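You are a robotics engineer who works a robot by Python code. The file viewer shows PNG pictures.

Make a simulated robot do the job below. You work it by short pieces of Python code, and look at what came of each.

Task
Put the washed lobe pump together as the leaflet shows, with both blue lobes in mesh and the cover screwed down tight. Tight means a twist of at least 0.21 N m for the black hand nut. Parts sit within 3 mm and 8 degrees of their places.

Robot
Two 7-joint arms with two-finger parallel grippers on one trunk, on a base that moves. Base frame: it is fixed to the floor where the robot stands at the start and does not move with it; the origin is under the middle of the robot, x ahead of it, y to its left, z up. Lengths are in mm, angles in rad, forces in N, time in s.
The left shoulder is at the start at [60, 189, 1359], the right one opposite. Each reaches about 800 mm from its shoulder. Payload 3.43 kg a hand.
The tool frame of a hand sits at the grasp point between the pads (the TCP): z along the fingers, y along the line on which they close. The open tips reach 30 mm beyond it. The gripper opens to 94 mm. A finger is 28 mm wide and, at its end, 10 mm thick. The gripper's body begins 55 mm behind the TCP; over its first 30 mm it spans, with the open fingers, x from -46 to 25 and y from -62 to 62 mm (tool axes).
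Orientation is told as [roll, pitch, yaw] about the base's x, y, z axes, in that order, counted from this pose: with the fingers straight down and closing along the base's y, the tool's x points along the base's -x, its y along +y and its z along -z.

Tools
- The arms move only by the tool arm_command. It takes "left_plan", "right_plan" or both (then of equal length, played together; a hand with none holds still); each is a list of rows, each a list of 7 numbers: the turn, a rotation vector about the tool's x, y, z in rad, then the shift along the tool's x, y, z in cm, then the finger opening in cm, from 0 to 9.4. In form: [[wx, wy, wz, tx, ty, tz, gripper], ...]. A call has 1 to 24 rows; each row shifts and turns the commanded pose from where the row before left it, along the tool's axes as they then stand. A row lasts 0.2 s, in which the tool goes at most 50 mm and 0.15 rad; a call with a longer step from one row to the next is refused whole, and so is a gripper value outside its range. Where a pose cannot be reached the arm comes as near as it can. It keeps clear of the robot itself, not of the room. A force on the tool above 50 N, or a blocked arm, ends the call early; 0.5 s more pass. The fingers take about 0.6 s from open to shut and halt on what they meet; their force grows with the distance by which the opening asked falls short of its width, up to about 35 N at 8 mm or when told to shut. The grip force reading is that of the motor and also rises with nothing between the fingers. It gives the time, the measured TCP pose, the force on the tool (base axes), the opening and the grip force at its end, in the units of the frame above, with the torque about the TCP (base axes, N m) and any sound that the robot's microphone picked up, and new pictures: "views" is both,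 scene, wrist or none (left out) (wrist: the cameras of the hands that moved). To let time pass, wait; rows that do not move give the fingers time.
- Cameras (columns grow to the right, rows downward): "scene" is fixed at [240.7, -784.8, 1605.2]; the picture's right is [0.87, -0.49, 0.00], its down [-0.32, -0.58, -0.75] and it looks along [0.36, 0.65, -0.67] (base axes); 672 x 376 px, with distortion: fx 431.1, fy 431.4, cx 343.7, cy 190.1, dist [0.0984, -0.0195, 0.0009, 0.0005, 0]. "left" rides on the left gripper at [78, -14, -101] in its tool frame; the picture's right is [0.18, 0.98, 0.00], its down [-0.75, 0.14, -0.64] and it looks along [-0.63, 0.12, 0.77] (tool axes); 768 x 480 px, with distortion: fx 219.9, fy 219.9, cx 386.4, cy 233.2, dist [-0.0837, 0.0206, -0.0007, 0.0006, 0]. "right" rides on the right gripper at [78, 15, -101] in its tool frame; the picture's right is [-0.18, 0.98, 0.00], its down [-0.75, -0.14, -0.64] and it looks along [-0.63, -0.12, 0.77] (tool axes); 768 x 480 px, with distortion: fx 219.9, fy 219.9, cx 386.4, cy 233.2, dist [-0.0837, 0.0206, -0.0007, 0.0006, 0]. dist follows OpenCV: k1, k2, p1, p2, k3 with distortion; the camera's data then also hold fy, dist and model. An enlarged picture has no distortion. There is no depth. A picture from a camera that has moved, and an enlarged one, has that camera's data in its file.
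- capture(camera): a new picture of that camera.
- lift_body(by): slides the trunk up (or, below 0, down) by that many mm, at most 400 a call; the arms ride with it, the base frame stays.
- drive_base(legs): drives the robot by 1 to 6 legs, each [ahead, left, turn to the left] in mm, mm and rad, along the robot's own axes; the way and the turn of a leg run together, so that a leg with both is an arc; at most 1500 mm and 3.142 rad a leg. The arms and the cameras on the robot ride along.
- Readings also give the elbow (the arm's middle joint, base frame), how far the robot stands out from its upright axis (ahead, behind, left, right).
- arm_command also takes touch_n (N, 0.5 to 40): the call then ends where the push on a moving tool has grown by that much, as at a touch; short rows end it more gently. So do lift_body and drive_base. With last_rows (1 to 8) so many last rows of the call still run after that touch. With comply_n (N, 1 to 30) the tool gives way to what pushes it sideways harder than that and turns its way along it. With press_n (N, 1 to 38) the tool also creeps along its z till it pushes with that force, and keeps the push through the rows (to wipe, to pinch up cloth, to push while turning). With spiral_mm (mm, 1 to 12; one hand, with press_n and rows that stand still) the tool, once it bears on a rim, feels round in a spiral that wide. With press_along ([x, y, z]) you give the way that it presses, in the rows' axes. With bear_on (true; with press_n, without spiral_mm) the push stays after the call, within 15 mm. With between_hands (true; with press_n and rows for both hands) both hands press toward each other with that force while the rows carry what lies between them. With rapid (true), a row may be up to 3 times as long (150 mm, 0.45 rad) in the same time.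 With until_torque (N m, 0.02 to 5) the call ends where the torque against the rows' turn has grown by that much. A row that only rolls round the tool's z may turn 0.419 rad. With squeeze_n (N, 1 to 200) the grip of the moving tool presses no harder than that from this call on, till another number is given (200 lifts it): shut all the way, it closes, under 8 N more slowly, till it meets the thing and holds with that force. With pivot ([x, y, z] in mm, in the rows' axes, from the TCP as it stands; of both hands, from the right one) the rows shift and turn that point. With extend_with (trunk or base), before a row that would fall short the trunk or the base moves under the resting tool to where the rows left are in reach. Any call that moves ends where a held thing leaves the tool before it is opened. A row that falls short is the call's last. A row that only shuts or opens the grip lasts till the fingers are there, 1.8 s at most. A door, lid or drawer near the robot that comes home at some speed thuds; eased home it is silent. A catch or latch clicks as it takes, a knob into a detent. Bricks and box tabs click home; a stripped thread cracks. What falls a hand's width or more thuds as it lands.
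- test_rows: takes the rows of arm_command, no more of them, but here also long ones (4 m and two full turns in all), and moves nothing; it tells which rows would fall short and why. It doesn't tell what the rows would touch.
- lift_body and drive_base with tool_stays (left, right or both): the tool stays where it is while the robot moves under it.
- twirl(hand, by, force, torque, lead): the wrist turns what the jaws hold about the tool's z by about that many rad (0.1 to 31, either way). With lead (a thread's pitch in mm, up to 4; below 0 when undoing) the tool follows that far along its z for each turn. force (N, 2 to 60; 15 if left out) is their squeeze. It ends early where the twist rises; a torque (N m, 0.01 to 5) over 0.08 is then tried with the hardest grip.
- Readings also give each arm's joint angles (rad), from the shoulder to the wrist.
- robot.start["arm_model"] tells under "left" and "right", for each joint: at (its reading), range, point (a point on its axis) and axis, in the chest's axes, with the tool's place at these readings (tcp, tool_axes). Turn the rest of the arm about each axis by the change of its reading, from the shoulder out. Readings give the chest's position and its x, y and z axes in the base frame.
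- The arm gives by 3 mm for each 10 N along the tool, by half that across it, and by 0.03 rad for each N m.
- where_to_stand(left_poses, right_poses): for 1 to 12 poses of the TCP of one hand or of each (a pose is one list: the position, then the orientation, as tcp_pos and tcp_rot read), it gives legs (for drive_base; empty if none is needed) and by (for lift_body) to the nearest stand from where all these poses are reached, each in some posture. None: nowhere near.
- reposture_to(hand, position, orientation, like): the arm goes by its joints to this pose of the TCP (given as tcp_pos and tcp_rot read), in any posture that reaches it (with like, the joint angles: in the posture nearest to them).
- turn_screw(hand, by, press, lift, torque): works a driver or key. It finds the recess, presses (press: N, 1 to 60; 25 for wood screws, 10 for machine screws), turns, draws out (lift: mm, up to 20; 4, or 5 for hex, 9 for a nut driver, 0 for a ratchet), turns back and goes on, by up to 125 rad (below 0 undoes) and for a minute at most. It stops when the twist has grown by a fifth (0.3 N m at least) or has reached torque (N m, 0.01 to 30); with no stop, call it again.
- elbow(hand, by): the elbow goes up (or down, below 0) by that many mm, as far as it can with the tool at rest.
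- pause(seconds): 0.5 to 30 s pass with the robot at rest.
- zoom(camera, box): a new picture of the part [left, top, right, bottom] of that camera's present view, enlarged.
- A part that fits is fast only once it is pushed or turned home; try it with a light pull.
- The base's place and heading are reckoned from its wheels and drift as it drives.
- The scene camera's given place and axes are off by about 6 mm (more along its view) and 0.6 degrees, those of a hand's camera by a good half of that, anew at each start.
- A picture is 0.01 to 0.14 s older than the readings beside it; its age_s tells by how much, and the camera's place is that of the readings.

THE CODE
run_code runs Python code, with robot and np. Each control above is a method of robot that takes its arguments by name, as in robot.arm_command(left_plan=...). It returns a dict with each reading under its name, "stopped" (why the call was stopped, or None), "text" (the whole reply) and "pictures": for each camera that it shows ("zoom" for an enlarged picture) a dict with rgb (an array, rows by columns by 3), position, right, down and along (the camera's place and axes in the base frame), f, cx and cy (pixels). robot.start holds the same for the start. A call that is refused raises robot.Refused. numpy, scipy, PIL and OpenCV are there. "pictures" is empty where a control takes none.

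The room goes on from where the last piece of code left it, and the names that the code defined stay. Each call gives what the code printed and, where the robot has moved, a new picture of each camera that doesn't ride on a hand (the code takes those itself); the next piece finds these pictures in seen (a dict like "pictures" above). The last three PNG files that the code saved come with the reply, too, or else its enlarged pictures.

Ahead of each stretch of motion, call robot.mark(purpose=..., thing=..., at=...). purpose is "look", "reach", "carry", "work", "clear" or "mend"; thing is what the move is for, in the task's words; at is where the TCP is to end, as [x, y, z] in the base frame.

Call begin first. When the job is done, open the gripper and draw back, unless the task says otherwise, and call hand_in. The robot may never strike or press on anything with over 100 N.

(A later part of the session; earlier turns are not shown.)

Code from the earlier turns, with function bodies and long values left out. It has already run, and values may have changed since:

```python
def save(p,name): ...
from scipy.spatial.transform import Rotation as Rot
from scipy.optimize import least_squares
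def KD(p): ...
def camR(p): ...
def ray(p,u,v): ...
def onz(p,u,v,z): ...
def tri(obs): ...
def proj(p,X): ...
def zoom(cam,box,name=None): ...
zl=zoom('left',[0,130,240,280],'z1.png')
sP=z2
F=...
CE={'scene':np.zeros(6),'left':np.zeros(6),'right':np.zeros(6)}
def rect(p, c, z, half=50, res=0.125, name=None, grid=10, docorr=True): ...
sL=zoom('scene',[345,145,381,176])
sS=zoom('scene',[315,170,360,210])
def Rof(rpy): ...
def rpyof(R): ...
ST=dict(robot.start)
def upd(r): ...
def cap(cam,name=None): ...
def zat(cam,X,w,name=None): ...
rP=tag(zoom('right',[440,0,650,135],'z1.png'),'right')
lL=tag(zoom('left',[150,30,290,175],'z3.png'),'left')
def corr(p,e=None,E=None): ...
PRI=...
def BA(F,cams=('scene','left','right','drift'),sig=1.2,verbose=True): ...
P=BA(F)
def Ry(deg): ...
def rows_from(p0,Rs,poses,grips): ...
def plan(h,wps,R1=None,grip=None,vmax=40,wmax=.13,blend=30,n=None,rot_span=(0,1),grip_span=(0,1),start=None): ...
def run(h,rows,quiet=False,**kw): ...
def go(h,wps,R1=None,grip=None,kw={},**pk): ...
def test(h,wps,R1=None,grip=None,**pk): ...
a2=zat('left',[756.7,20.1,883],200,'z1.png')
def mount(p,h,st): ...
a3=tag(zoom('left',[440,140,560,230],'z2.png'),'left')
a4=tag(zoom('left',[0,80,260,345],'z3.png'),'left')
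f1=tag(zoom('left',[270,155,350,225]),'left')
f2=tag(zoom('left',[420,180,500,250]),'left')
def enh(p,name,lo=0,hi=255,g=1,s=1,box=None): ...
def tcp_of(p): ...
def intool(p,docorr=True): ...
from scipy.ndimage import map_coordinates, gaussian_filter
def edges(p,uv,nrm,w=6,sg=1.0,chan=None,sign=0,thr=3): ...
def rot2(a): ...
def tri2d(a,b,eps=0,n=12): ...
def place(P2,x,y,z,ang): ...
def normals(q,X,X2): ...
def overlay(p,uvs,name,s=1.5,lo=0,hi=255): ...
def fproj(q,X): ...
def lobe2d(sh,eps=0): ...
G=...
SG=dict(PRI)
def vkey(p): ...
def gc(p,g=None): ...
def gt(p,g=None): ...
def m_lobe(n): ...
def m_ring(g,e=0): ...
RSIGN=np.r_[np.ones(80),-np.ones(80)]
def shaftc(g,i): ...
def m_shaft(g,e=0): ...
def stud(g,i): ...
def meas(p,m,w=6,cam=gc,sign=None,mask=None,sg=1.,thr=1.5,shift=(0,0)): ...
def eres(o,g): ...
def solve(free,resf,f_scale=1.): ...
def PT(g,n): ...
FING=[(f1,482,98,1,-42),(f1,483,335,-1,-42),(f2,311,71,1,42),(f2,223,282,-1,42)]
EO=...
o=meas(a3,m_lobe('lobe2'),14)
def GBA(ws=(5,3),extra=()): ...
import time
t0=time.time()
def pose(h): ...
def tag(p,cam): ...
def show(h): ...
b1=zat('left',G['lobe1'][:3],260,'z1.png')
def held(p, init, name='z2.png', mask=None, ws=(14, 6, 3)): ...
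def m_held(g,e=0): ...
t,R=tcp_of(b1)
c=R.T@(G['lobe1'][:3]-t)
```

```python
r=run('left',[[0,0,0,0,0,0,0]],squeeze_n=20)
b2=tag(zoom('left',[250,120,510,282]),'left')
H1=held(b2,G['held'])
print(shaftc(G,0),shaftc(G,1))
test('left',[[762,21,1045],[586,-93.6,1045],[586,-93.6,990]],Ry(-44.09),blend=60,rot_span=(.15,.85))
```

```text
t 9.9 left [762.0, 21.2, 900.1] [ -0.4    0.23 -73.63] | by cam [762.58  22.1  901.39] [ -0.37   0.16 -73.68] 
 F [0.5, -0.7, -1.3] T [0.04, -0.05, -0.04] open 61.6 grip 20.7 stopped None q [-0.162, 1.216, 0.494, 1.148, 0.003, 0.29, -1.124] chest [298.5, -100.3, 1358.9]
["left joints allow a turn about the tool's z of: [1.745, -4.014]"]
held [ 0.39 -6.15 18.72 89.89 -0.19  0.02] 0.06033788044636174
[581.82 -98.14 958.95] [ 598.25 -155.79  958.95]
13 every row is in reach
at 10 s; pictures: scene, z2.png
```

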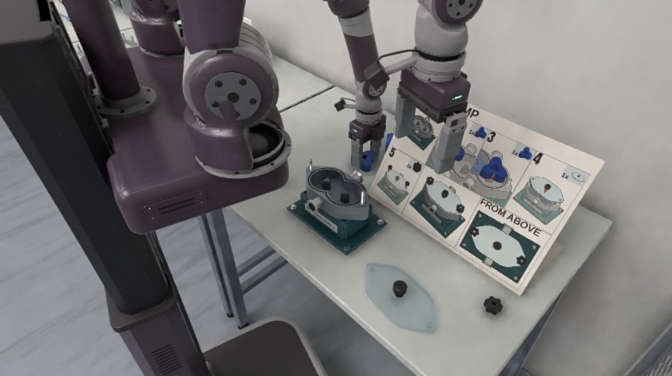

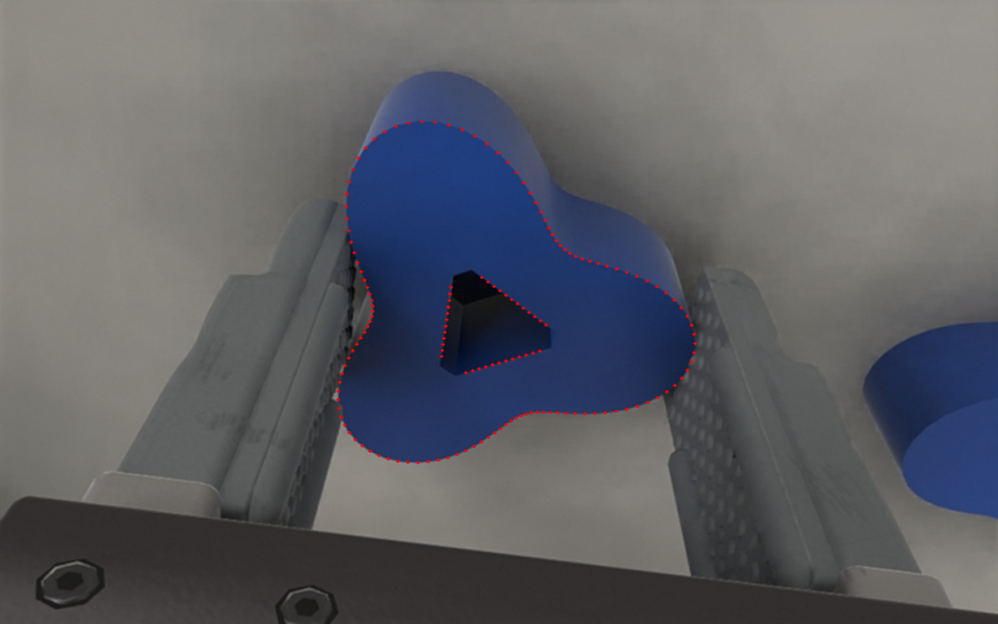

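```python
Rt=Ry(-44.09); A=shaftc(G,0); tgt=A-Rt@H1[:3]; print(tgt)
robot.mark(purpose="carry",thing="first blue lobe",at=[float(tgt[0]),float(tgt[1]),991])
t,R=pose('left')
go('left',[[t[0],t[1],1048],[tgt[0],tgt[1],1048],[tgt[0],tgt[1],1018]],Rt,blend=60,rot_span=(.15,.85))
c1=tag(zoom('left',[230,80,550,280],'z1.png'),'left')
H1=held(c1,G['held'])
overlay(c1,[fproj(gc(c1),m_ring(G)),fproj(gc(c1),m_shaft(G)),fproj(gt(c1),m_held(G))],'z2.png',1.5)
s1=tag(zoom('scene',[290,140,390,215],'z3.png'),'scene')
```

```text
[586.37 -93.99 977.67]
t 12.9 left [584.6, -96.2, 1018.8] [ -0.23  -0.23 -43.89] | by cam [ 585.99  -94.82 1018.94] [ -0.1   -0.27 -43.96] 
 F [-0.1, 0.1, -1.7] T [-0.01, 0.01, -0.02] open 61.6 grip 20.0 stopped None q [-0.672, 0.567, 0.784, 1.758, 0.117, 0.028, -0.208] chest [298.1, -100.9, 1357.8]
["left joints allow a turn about the tool's z of: [5.76, -5.934]"]
held [ 0.4  -6.19 18.62 89.8  -0.08  0.06] 0.14181874517977167
at 13 s; pictures: scene, z1.png, z2.png, z3.png
```

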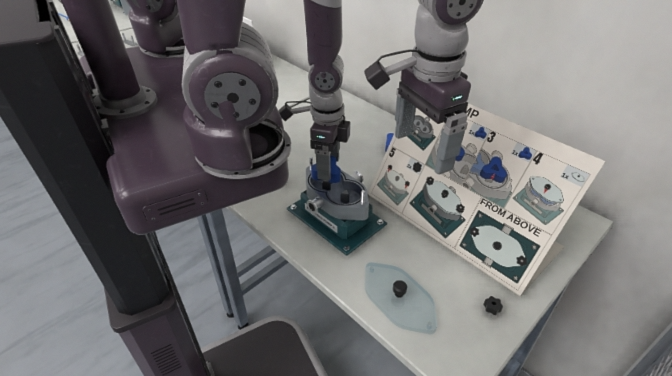

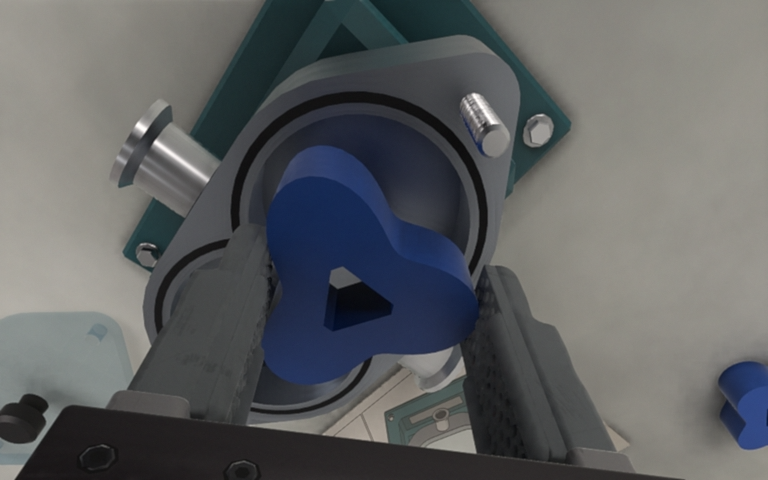

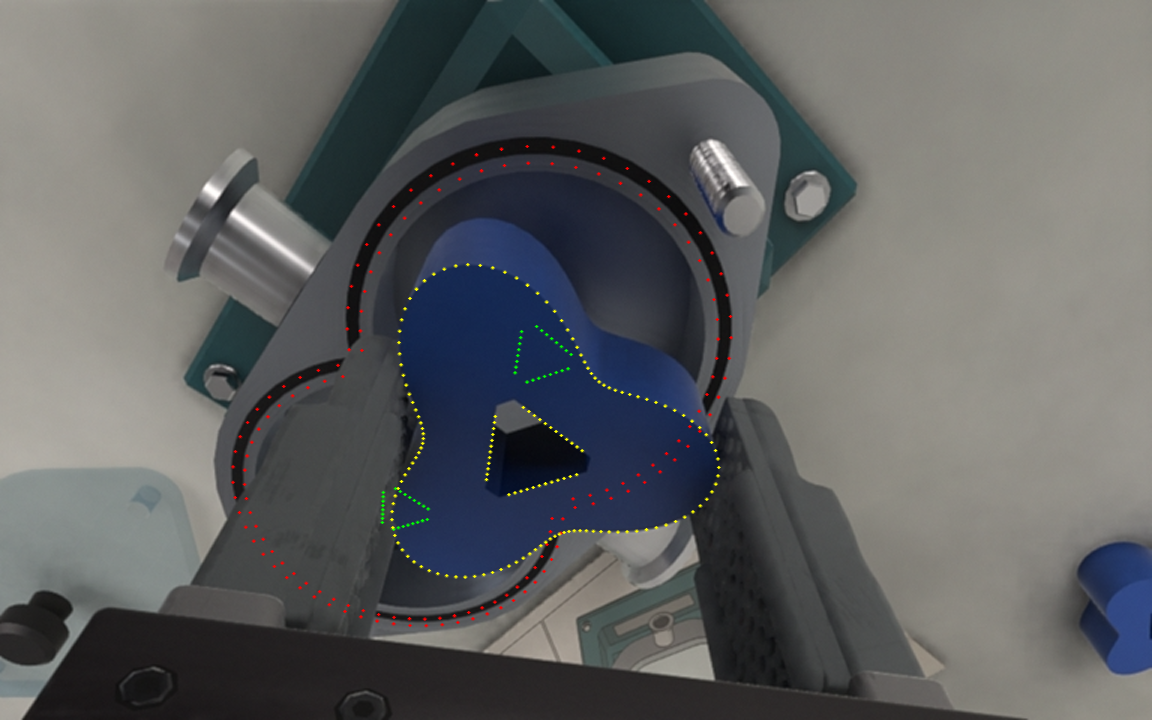

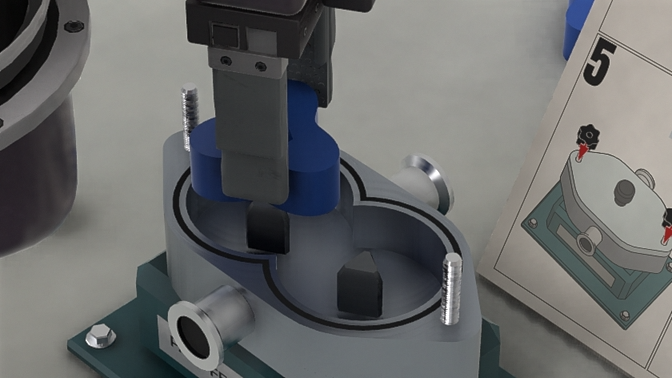

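```python
def true_tcp(p):
    t,R=tcp_of(p); e=G[vkey(p)]; Q=Rot.from_rotvec(e[:3]).as_matrix(); o=corr(p,E=G)['position']
    return Q@(t-o)+o+e[3:],Q@R
def ringmask(p):
    X=m_ring(G); mid=(X[:80]+X[80:])/2; d=(X[80:]-X[:80]); g=gaussian_filter(p['rgb'].astype(float),(1,1,0)); q=gc(p)
    def val(Y): uv=fproj(q,Y); return np.stack([map_coordinates(g[...,c],[uv[:,1],uv[:,0]],order=1) for c in range(3)],-1)
    m,a_,b_=val(mid),val(mid+d),val(mid-d)
    ok=(m[:,1]<a_[:,1]-12)&(m[:,1]<b_[:,1]-12); return np.r_[ok,ok]
def locate(p,name='z2.png',pts=()):
    v=vkey(p); G[v]=np.zeros(6); SG[v]=np.r_[[np.radians(.08)]*3,[3]*3]
    best=(-1,None)
    for dx in np.arange(-3,3.1,1):
        for dy in np.arange(-3,3.1,1):
            G[v][3:5]=dx,dy; n=ringmask(p).sum()-.01*np.hypot(dx,dy)
            if n>best[0]: best=(n,(dx,dy))
    G[v][3:5]=best[1]
    for w in (5,3,2.5):
        o=meas(p,m_ring,w,sign=RSIGN,mask=ringmask(p))
        solve([v],lambda g:[eres(o,g)*.7]+[(fproj(gc(p,g),PT(g,n))[0]-[u_,v_])/1.5 for n,u_,v_ in pts])
    print('view',np.degrees(G[v][:3]),G[v][3:],'n',o['ok'].sum(),'res',np.median(np.abs(eres(o,G))).round(2))
    if name: overlay(p,[fproj(gc(p),m_ring(G)),fproj(gc(p),[stud(G,0),stud(G,1),G['P_boltBL'],G['P_boltFR']]),o['e']],name,1.3)
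    return true_tcp(p)
def lobe_state(p,H,i):
    t,R=locate(p); Rh=R@Rot.from_rotvec(np.radians([H[4],H[5],0])).as_matrix()
    top=t+R@H[:3]; bot=top+Rh[:,2]*25; d=Rh@[np.cos(np.radians(H[3])),np.sin(np.radians(H[3])),0]
    ang=(np.degrees(np.arctan2(d[1],d[0]))-G['shaft'][i]+60)%120-60
    print('top-shaft',top-shaftc(G,i),'bottom-shaft',bot-shaftc(G,i),'angle off',round(ang,2),'tcp',t); return bot-shaftc(G,i),ang
off,ang=lobe_state(c1,H1,0)
t,R=true_tcp(c1); X=m_held(G)@R.T+t
overlay(s1,[fproj(gc(s1),X[:120]),fproj(gc(s1),X[:120]-[0,0,25]),fproj(gc(s1),m_ring(G))],'z3.png',1.8)
```

```text
view [ 0.01 -0.01 -0.02] [ 1.29 -0.81  0.27] n 112 res 0.23
top-shaft [ 0.91 -1.78 41.66] bottom-shaft [ 0.97 -1.84 16.66] angle off 0.31 tcp [ 587.27  -95.65 1019.22]
at 13 s; pictures: z2.png, z3.png
```

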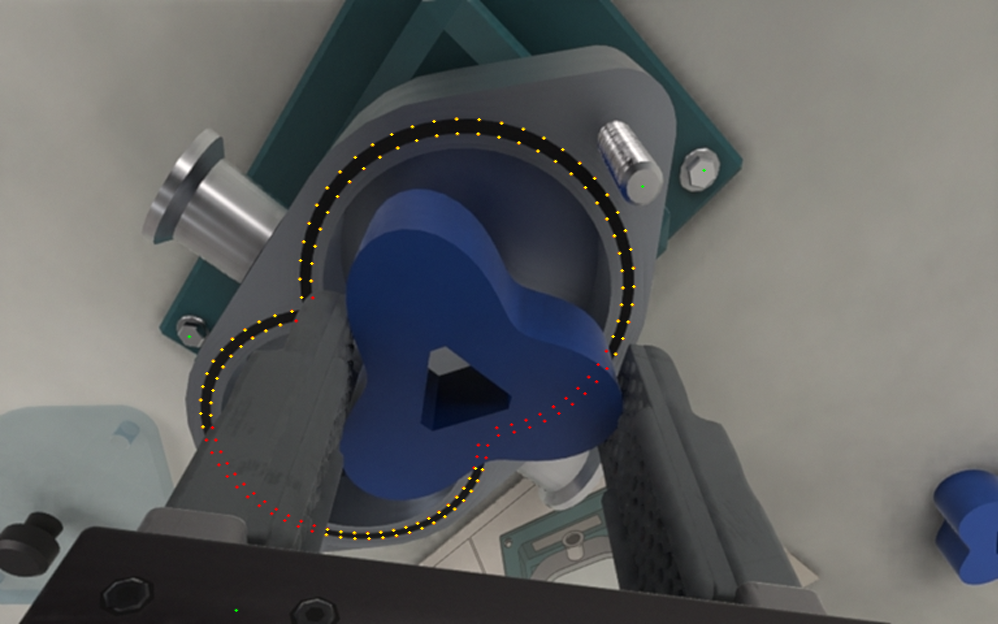

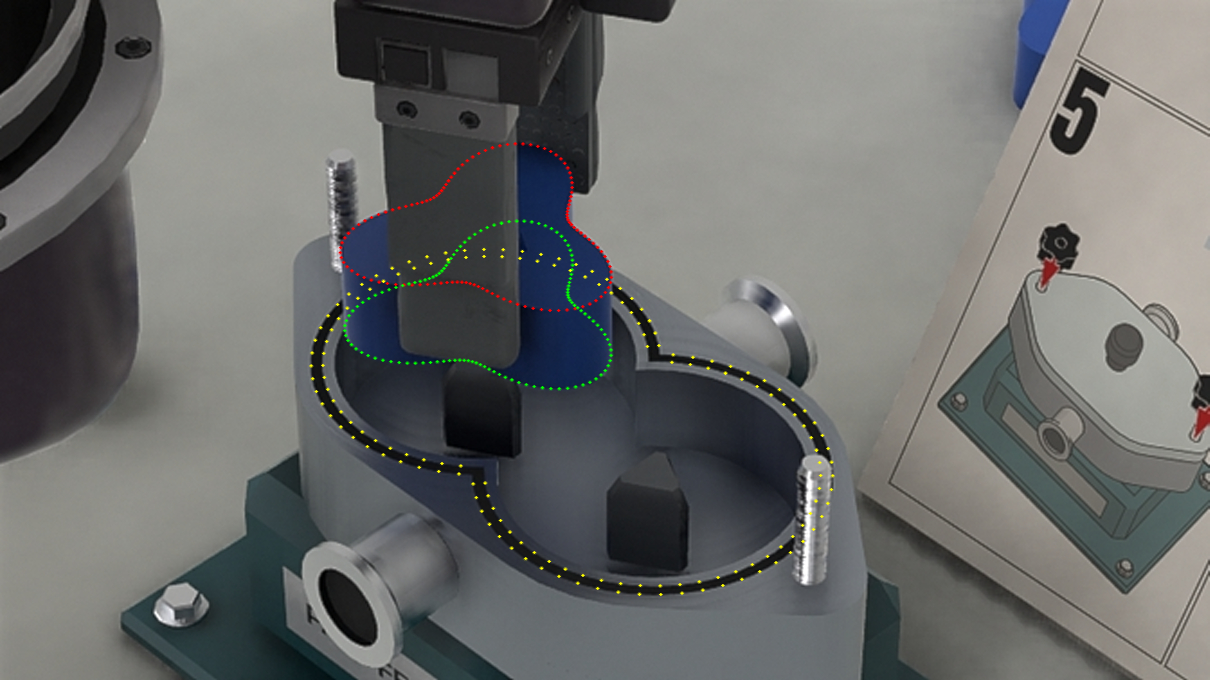

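```python
def rel(h,ds,dyaw=0,grip=None,kw={},**pk):
    t,R=pose(h); R1=Rot.from_euler('z',dyaw,degrees=True).as_matrix()@R
    return go(h,[t+np.array(d,float) for d in ds],R1,grip,kw,start=(t,R),**pk)
rel('left',[[-off[0],-off[1],-13.5]],-ang,vmax=6)
c2=tag(zoom('left',[230,80,550,280]),'left')
H1=held(c2,G['held'],'z1.png',ws=(5,3)); off,ang=lobe_state(c2,H1,0)
```

```text
t 14.0 left [584.6, -93.9, 1004.2] [ -0.23  -0.4  -44.06] | by cam [ 584.19  -93.64 1004.93] [ -0.16  -0.27 -43.99] 
 F [0.6, 0.3, -0.6] T [-0.01, -0.04, -0.01] open 61.6 grip 20.4 stopped None q [-0.67, 0.559, 0.881, 1.672, 0.162, 0.024, -0.257] chest [298.3, -100.7, 1357.9]
["left joints allow a turn about the tool's z of: [5.76, -5.934]"]
held [ 0.37 -6.21 18.58 89.84 -0.26 -0.14] 0.1771111886391709
view [ 0.01 -0.   -0.03] [1.17 0.09 0.  ] n 101 res 0.23
top-shaft [-1.03  0.28 27.41] bottom-shaft [-0.87  0.19  2.41] angle off 0.23 tcp [ 585.34  -93.56 1004.92]
at 14 s; pictures: scene, z1.png, z2.png
```

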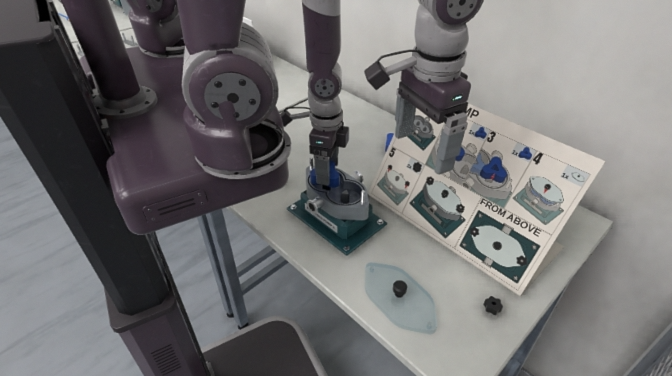

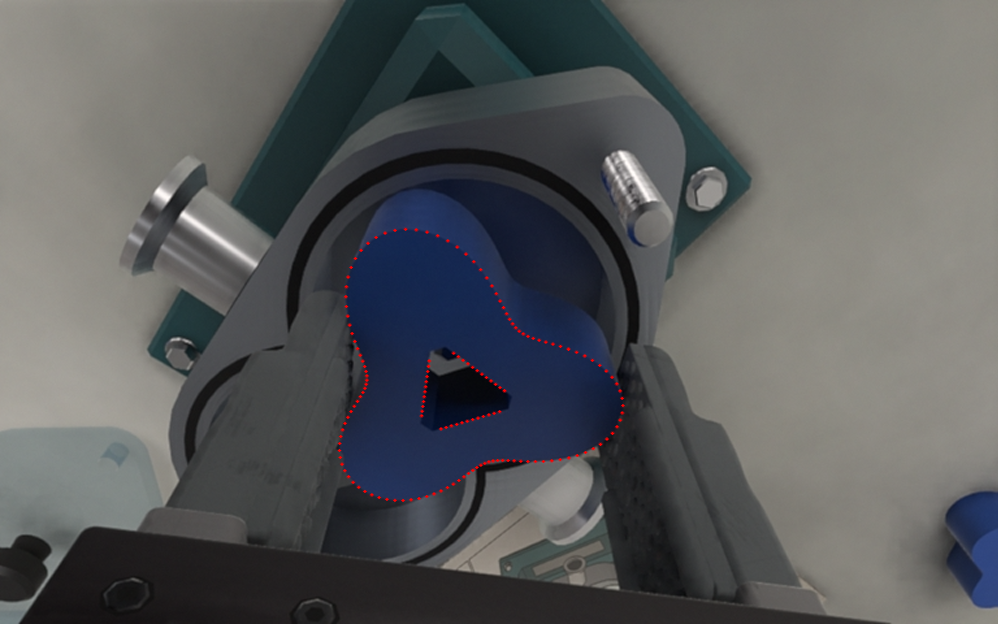

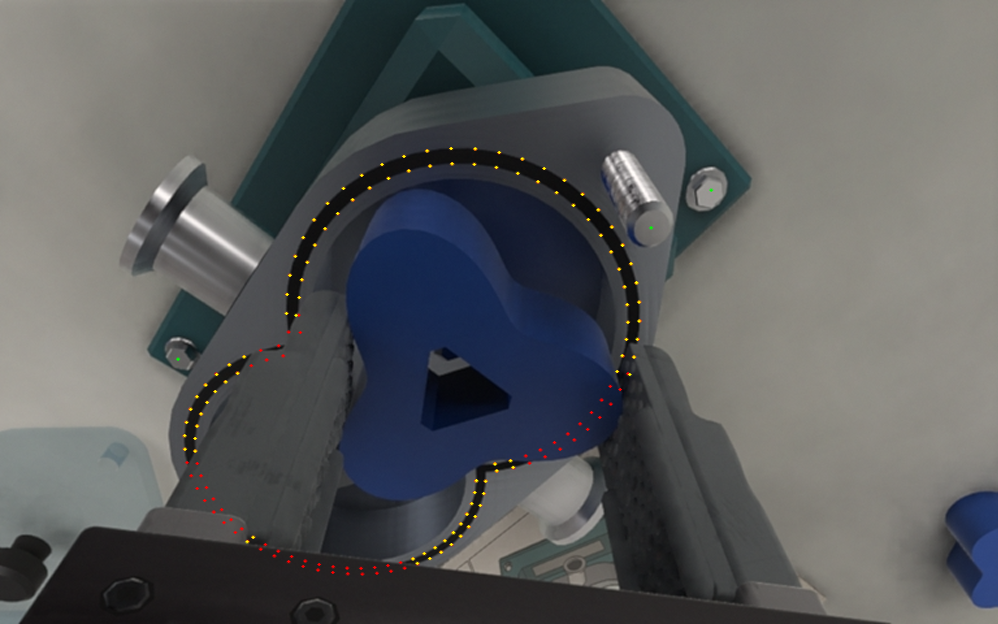

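```python
rel('left',[[.7,-.2,-1.2],[.8,-.2,-14.3]],0,vmax=3,blend=.5,kw=dict(touch_n=6))
c3=tag(zoom('left',[230,80,550,280]),'left')
H1=held(c3,G['held'],'z1.png',ws=(5,3)); off,ang=lobe_state(c3,H1,0)
s1=tag(zoom('scene',[290,140,390,215],'z3.png'),'scene')
```

```text
t 15.6 left [586.7, -93.8, 991.8] [ -0.29  -0.06 -44.4 ] | by cam [587.32 -93.66 990.53] [ -0.18  -0.2  -44.33] 
 F [0.0, -1.4, -0.8] T [-0.04, 0.04, 0.01] open 61.6 grip 20.6 stopped None q [-0.667, 0.585, 0.923, 1.604, 0.175, 0.026, -0.278] chest [298.2, -100.9, 1357.8]
["left joints allow a turn about the tool's z of: [5.76, -5.934]"]
held [ 0.56 -6.2  18.31 89.84 -0.34  0.09] 0.20394068995551068
view [ 0.01 -0.   -0.04] [-0.39 -0.25  1.71] n 95 res 0.23
top-shaft [ 0.36  0.06 15.  ] bottom-shaft [  0.45   0.08 -10.  ] angle off -0.12 tcp [586.9  -93.95 992.24]
at 16 s; pictures: scene, z1.png, z2.png, z3.png
```

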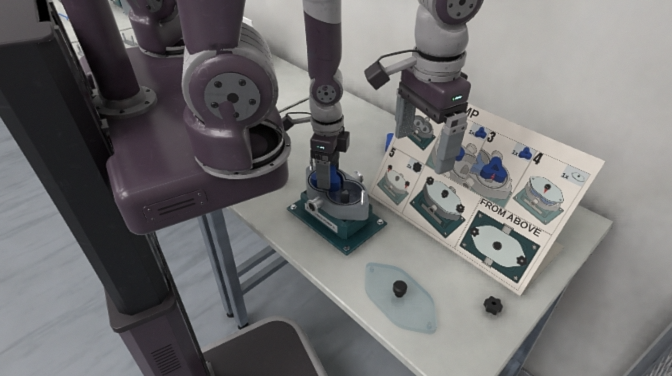

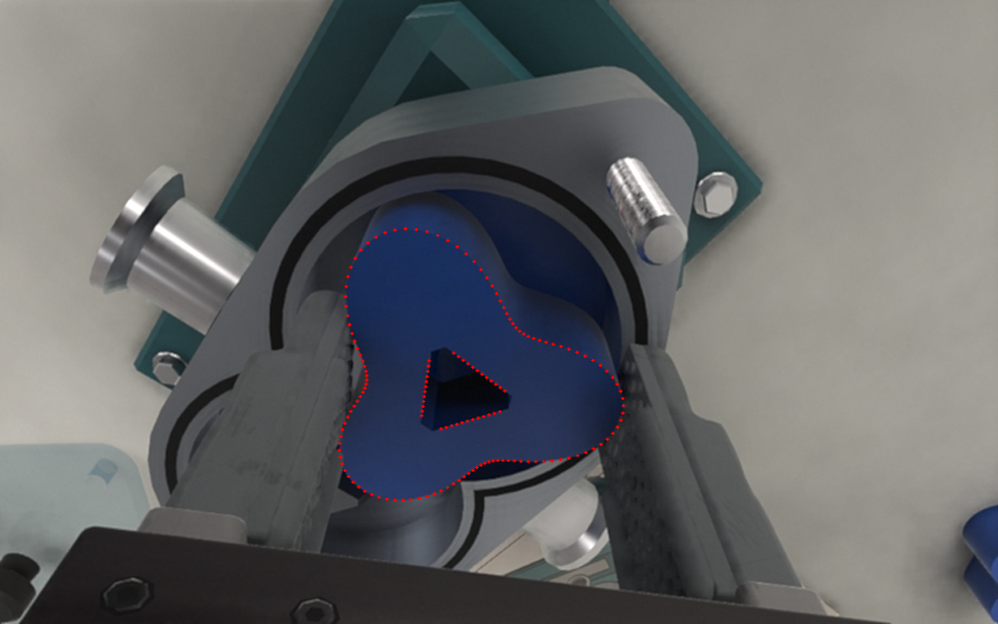

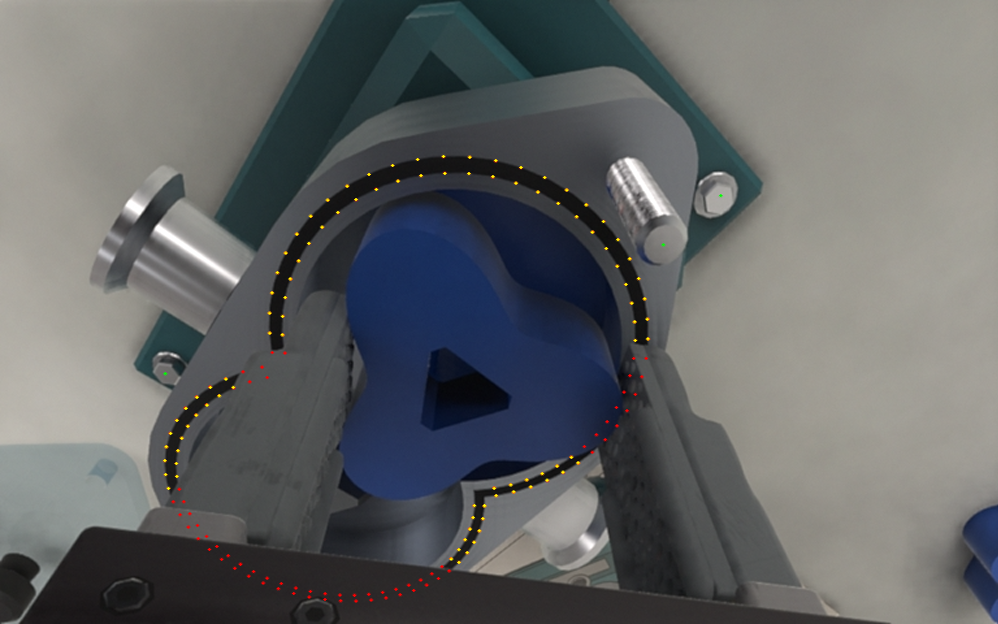

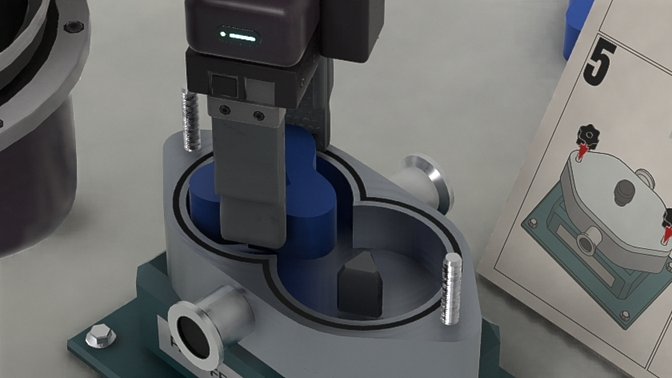

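```python
r=run('left',[[0,0,0,0,0,.1,0],[0,0,0,0,0,.1,0],[0,0,0,0,0,0,7.8]])
c4=tag(zoom('left',[230,80,550,280]),'left')
t,R=locate(c4); c=R.T@(shaftc(G,0)+[0,0,-1.5]-t)
H=held(c4,[*c,90,0,0],'z1.png',ws=(8,5,3)); off,ang=lobe_state(c4,H,0)
s1=tag(zoom('scene',[290,140,390,215],'z3.png'),'scene')
```

```text
t 16.5 left [586.5, -92.3, 990.9] [ -0.06  -0.17 -44.29] | by cam [585.75 -93.18 991.5 ] [ -0.02  -0.37 -44.17] 
 F [2.3, 2.0, 6.5] T [0.17, -0.03, -0.08] open 77.8 grip 0.4 stopped None q [-0.67, 0.616, 0.873, 1.646, 0.164, 0.002, -0.262] chest [298.0, -100.4, 1357.9]
["left joints allow a turn about the tool's z of: [5.76, -5.934]"]
view [ 0.    0.   -0.02] [ 0.37  0.21 -0.1 ] n 84 res 0.13
held [-0.23 -6.48 32.76 90.08  0.23  0.5 ] 0.16136461730036405
view [ 0.    0.   -0.02] [ 0.37  0.21 -0.1 ] n 84 res 0.13
top-shaft [ 0.08  0.19 -0.31] bottom-shaft [ -0.04   0.16 -25.31] angle off -0.18 tcp [586.1  -92.98 991.4 ]
at 17 s; pictures: scene, z1.png, z2.png, z3.png
```

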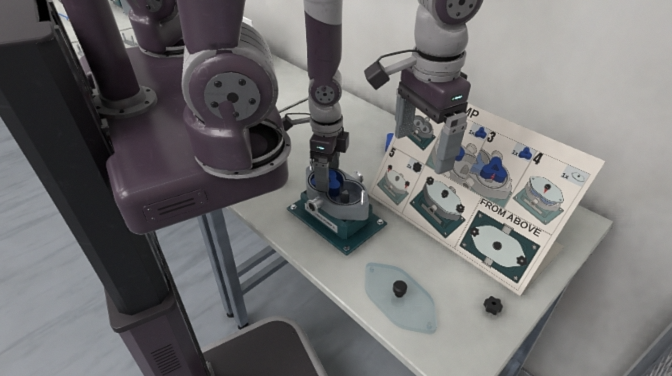

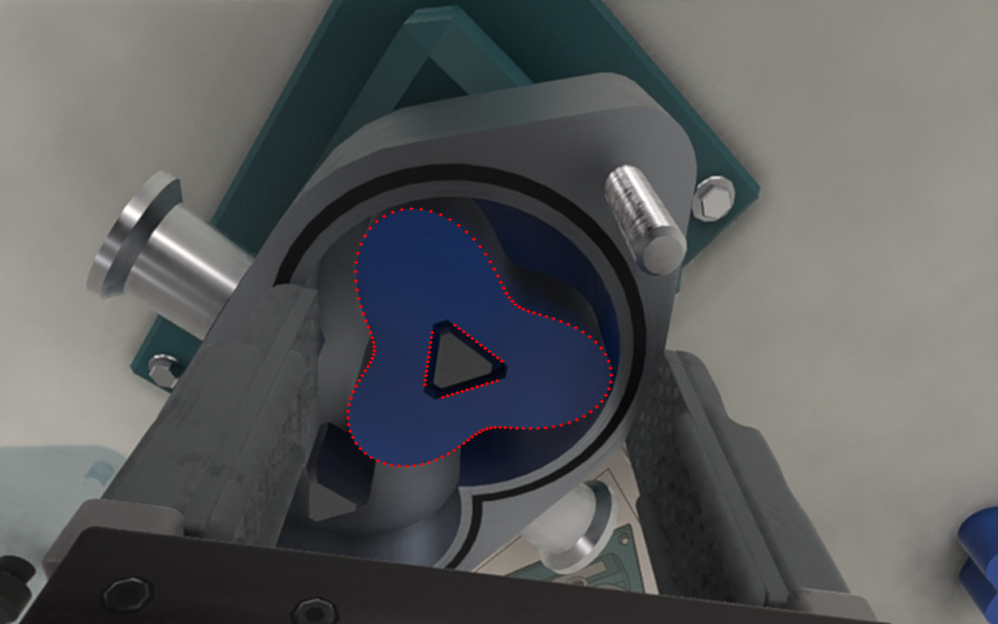

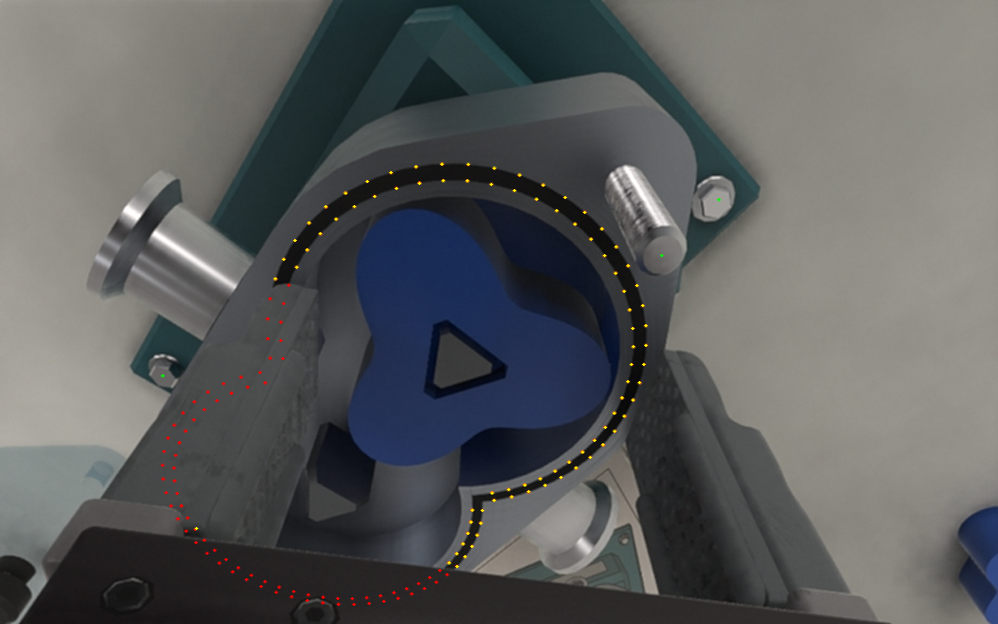

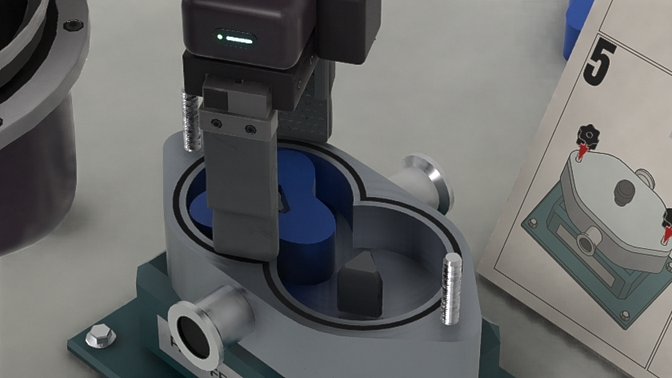

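```python
def hexa(a,b):
    hl=(a-b*.5)/np.sin(np.pi/3); return np.concatenate([np.array([[b,-hl],[b,hl]])@rot2(120*k).T for k in range(3)])
q=gc(sS)
# shaft B base corners in sS (from the 2x picture): left (728,597), (877,623), (892,612); shaft A: (390,361),(531,386),(546,375)
for i,pts in ((1,[(730,597),(877,623),(892,612)]),(0,[(392,361),(531,386),(546,375)])):
    for d in (25,26,27,28):
        X=np.array([onz(q,(u-.5)/2,(v-.5)/2,G['pump'][2]-d) for u,v in pts])[:,:2]-shaftc(G,i)[:2]
        print(i,d,(X@rot2(G['shaft'][i]+180)).ravel())
L=m_lobe('lobe1')(G)[:120]
overlay(sL,[fproj(gc(sL),L),fproj(gc(sL),L-[0,0,24]),fproj(gc(sL),L-[0,0,26])],'z1.png',2)
```

```text
1 25 [ 8.16 -8.61  7.92  9.6   5.58 10.86]
1 26 [ 7.13 -8.89  6.89  9.35  4.55 10.61]
1 27 [ 6.1  -9.17  5.86  9.1   3.52 10.37]
1 28 [ 5.07 -9.44  4.83  8.85  2.48 10.12]
0 25 [ 7.98 -8.46  7.87  9.5   5.41 10.71]
0 26 [ 6.91 -8.82  6.8   9.17  4.33 10.39]
0 27 [ 5.83 -9.18  5.72  8.84  3.25 10.06]
0 28 [ 4.76 -9.53  4.65  8.51  2.18  9.73]
at 17 s; pictures: z1.png
```

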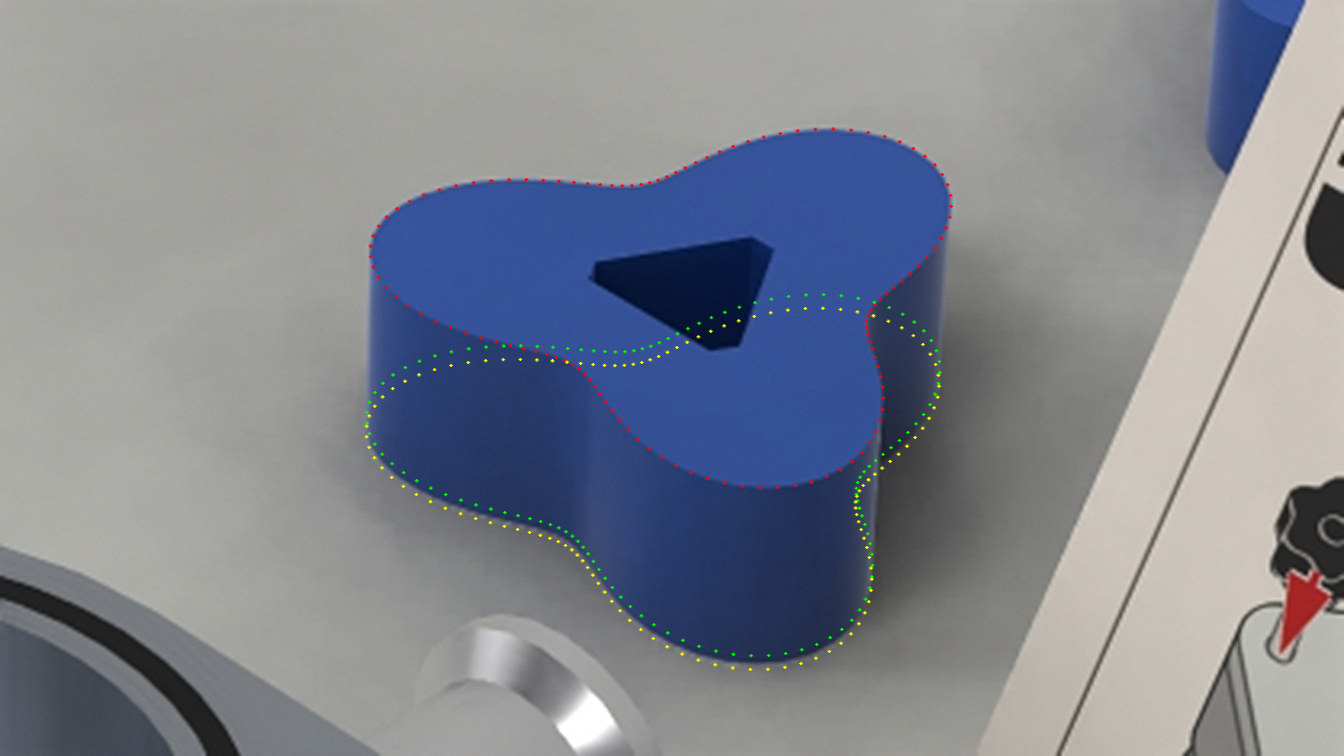

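```python
l2=G['lobe2']; psi=l2[3]+120+90-360; g2=l2[:2]+6.2*np.array([np.cos(np.radians(psi-90)),np.sin(np.radians(psi-90))]); print(psi,g2)
t,R=pose('left')
wp=[[t[0],t[1],1050],[750,40,1050],[g2[0],g2[1],1010],[g2[0],g2[1],950]]
test('left',wp+[[g2[0],g2[1],900]],Ry(psi),84,blend=50,rot_span=(.1,.7))
rows=plan('left',wp,Ry(psi),84,blend=50,rot_span=(.12,.75),grip_span=(.1,1))
if 'every row' in robot.test_rows(left_plan=rows)['text']:
    robot.mark(purpose="reach",thing="second blue lobe",at=[float(g2[0]),float(g2[1]),904])
    run('left',rows)
    b1=tag(zoom('left',[250,90,510,252]),'left'); cap('left','l.png')
    t,R=tcp_of(b1); c=R.T@(l2[:3]-t); print('expected',c)
    H=held(b1,[*c,-90,0,0])
```

```text
-67.52682921112364 [871.65  43.8 ]
17 every row is in reach
t 20.0 left [872.2, 43.9, 946.1] [ -0.23   0.17 -67.49] | by cam [871.11  43.81 946.03] [ -0.08   0.18 -67.51] 
 F [-0.4, 0.4, 0.5] T [0.03, -0.01, 0.0] open 83.3 grip 0.1 stopped None q [-0.084, 1.417, 0.237, 0.777, -0.002, 0.712, -1.089] chest [300.7, -99.6, 1357.1]
["left joints allow a turn about the tool's z of: [1.92, -4.014]"]
expected [-0.42  6.78 63.18]
held [ -0.48   5.67  63.53 -89.96  -0.1   -0.1 ] 0.024623560542018932
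at 20 s; pictures: scene, l.png, z2.png
```

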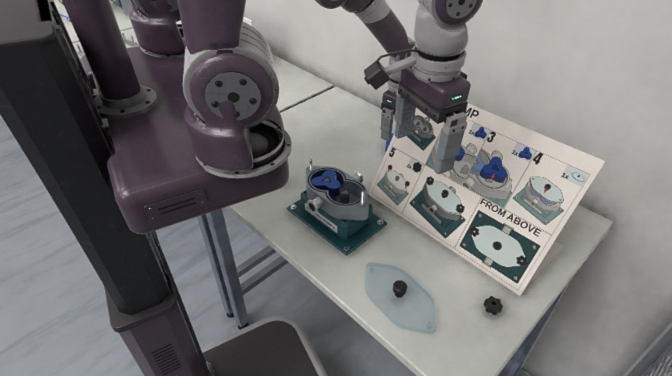

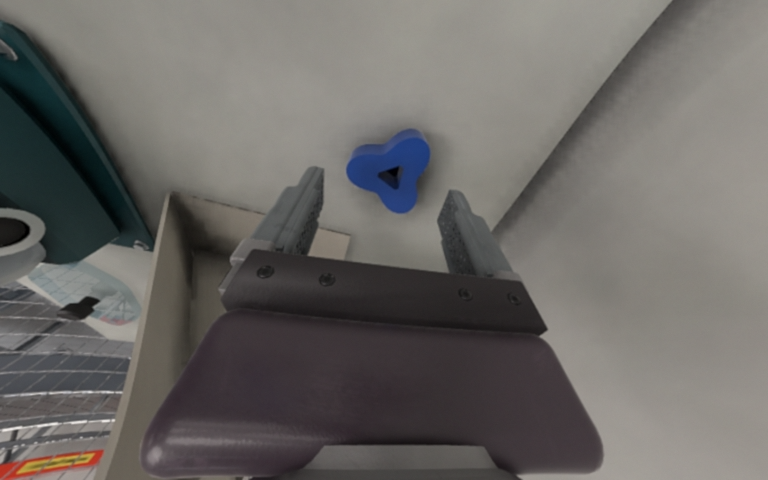

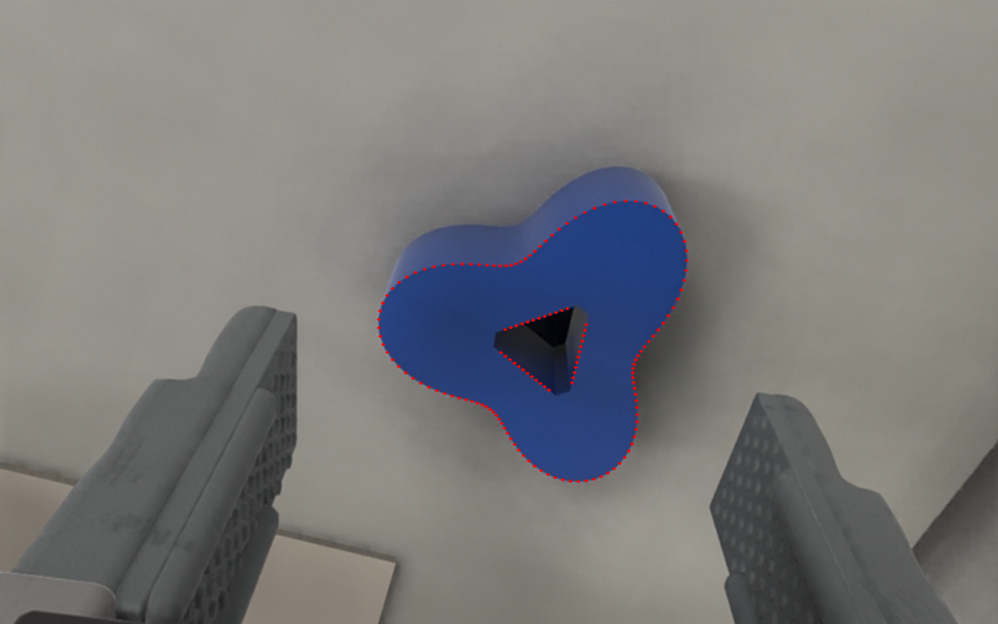

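```python
def relt(h,ds,dyaw=0,grip=None,kw={},**pk):
    t,R=pose(h); return rel(h,[R@np.array(d,float) for d in ds],dyaw,grip,kw,**pk)
relt('left',[[-.8,-.5,42.8]],0,80,vmax=16)
b1=tag(zoom('left',[250,120,510,282]),'left'); H=held(b1,[.3,6.2,20.7,-90,0,0],'z1.png')
if abs(H[0])<1.8 and abs(H[1]-6.2)<2.5 and 18.5<H[2]<23:
    run('left',[[0,0,0,0,0,0,0]],squeeze_n=20)
    b2=tag(zoom('left',[250,120,510,282]),'left'); H2=held(b2,G['held'])
s1=tag(zoom('scene',[300,155,380,215],'z3.png'),'scene')
```

```text
t 21.2 left [871.7, 42.6, 904.6] [ -0.29   0.17 -67.49] | by cam [871.01  43.48 904.72] [ -0.24   0.31 -67.54] 
 F [0.3, -0.6, 0.1] T [-0.01, -0.02, -0.01] open 79.3 grip 0.0 stopped None q [-0.087, 1.607, 0.166, 0.63, -0.002, 0.742, -1.086] chest [300.6, -99.7, 1357.2]
["left joints allow a turn about the tool's z of: [1.92, -4.014]"]
held [  1.51   6.62  21.54 -89.94  -0.15  -0.15] 0.019247109543247348
t 22.9 left [871.4, 41.3, 904.6] [ -0.29   0.17 -67.49] | by cam [871.27  42.53 905.12] [ -0.3    0.23 -67.38] 
 F [0.2, 0.4, 0.0] T [0.06, 0.02, 0.02] open 61.8 grip 20.4 stopped None q [-0.087, 1.613, 0.164, 0.625, -0.002, 0.747, -1.086] chest [300.5, -99.8, 1357.1]
["left joints allow a turn about the tool's z of: [1.92, -4.014]"]
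held [  1.2    6.26  20.67 -89.79  -0.25  -0.11] 0.08192333430651308
at 23 s; pictures: scene, z1.png, z2.png, z3.png
```

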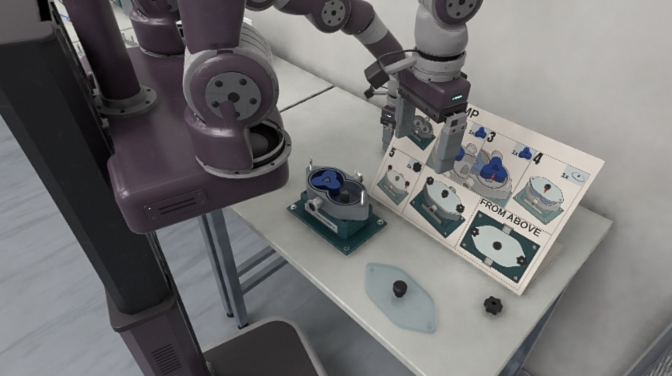

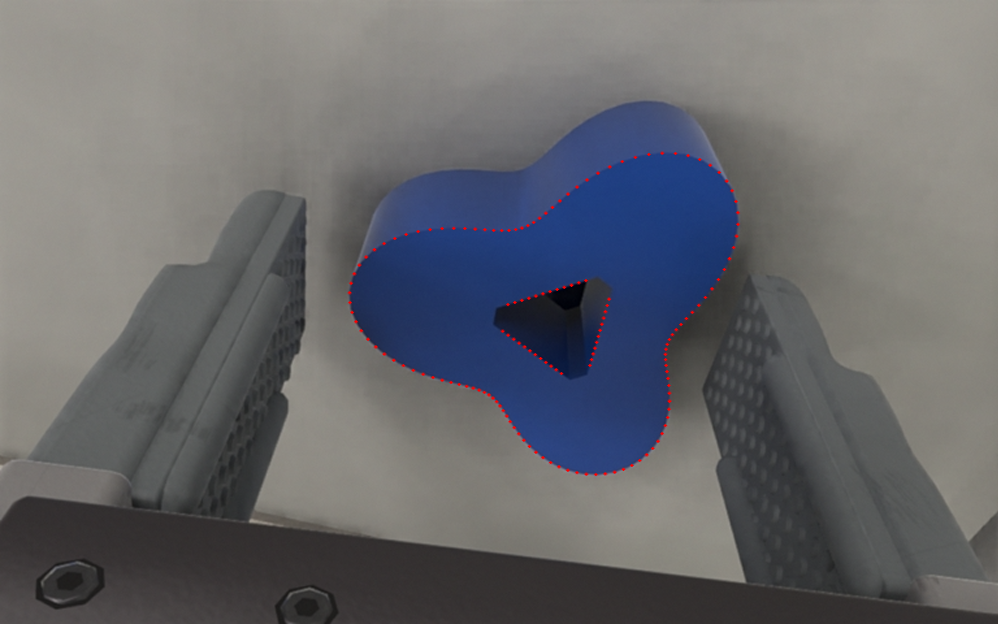

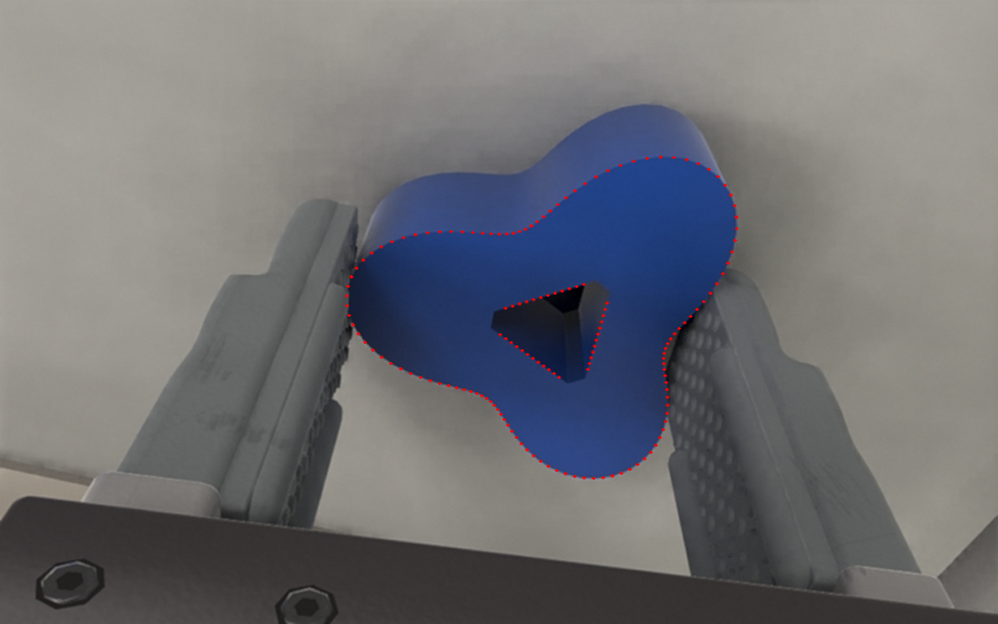

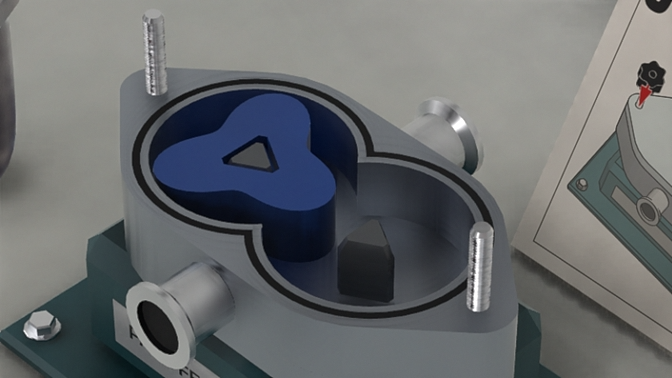

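```python
Rt=Ry(-104.0); B=shaftc(G,1); tgt=B-Rt@H2[:3]; print(tgt)
t,R=pose('left')
wp=[[t[0],t[1],1010],[735,30,1055],[tgt[0],tgt[1],1055],[tgt[0],tgt[1],1018]]
rows=plan('left',wp,Rt,blend=50,rot_span=(.45,.9))
tx=robot.test_rows(left_plan=rows)['text']; print(len(rows),tx)
if 'every row' in tx:
    robot.mark(purpose="carry",thing="second blue lobe",at=[float(tgt[0]),float(tgt[1]),993])
    run('left',rows)
    c1=tag(zoom('left',[230,60,570,272]),'left')
    H2=held(c1,G['held'],'z1.png'); off,ang=lobe_state(c1,H2,1)
    s1=tag(zoom('scene',[295,145,395,220]),'scene')
    t,R=true_tcp(c1); X=m_held(G)@R.T+t
    overlay(s1,[fproj(gc(s1),X[:120]),fproj(gc(s1),X[:120]-[0,0,25]),fproj(gc(s1),m_shaft(G))],'z3.png',1.6)
```

```text
[ 591.89 -155.44  979.63]
17 every row is in reach
t 26.9 left [590.7, -152.8, 1015.8] [   0.06    0.   -104.34] | by cam [ 591.83 -153.18 1014.78] [   0.05   -0.05 -104.27] 
 F [-0.4, -0.7, -0.9] T [-0.03, 0.0, -0.03] open 61.8 grip 20.2 stopped None q [-0.801, 0.691, 0.651, 1.662, -0.002, 0.134, -1.014] chest [298.6, -100.4, 1359.1]
["left joints allow a turn about the tool's z of: [1.92, -4.014]"]
held [  1.25   6.26  20.72 -89.81  -0.37  -0.17] 0.17065136114902604
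view [ 0.   -0.   -0.02] [ 0.39 -0.31  0.89] n 69 res 0.23
top-shaft [ 0.33  1.96 36.  ] bottom-shaft [ 0.49  1.82 11.  ] angle off -0.55 tcp [ 592.19 -153.48 1015.67]
at 27 s; pictures: scene, z1.png, z2.png, z3.png
```

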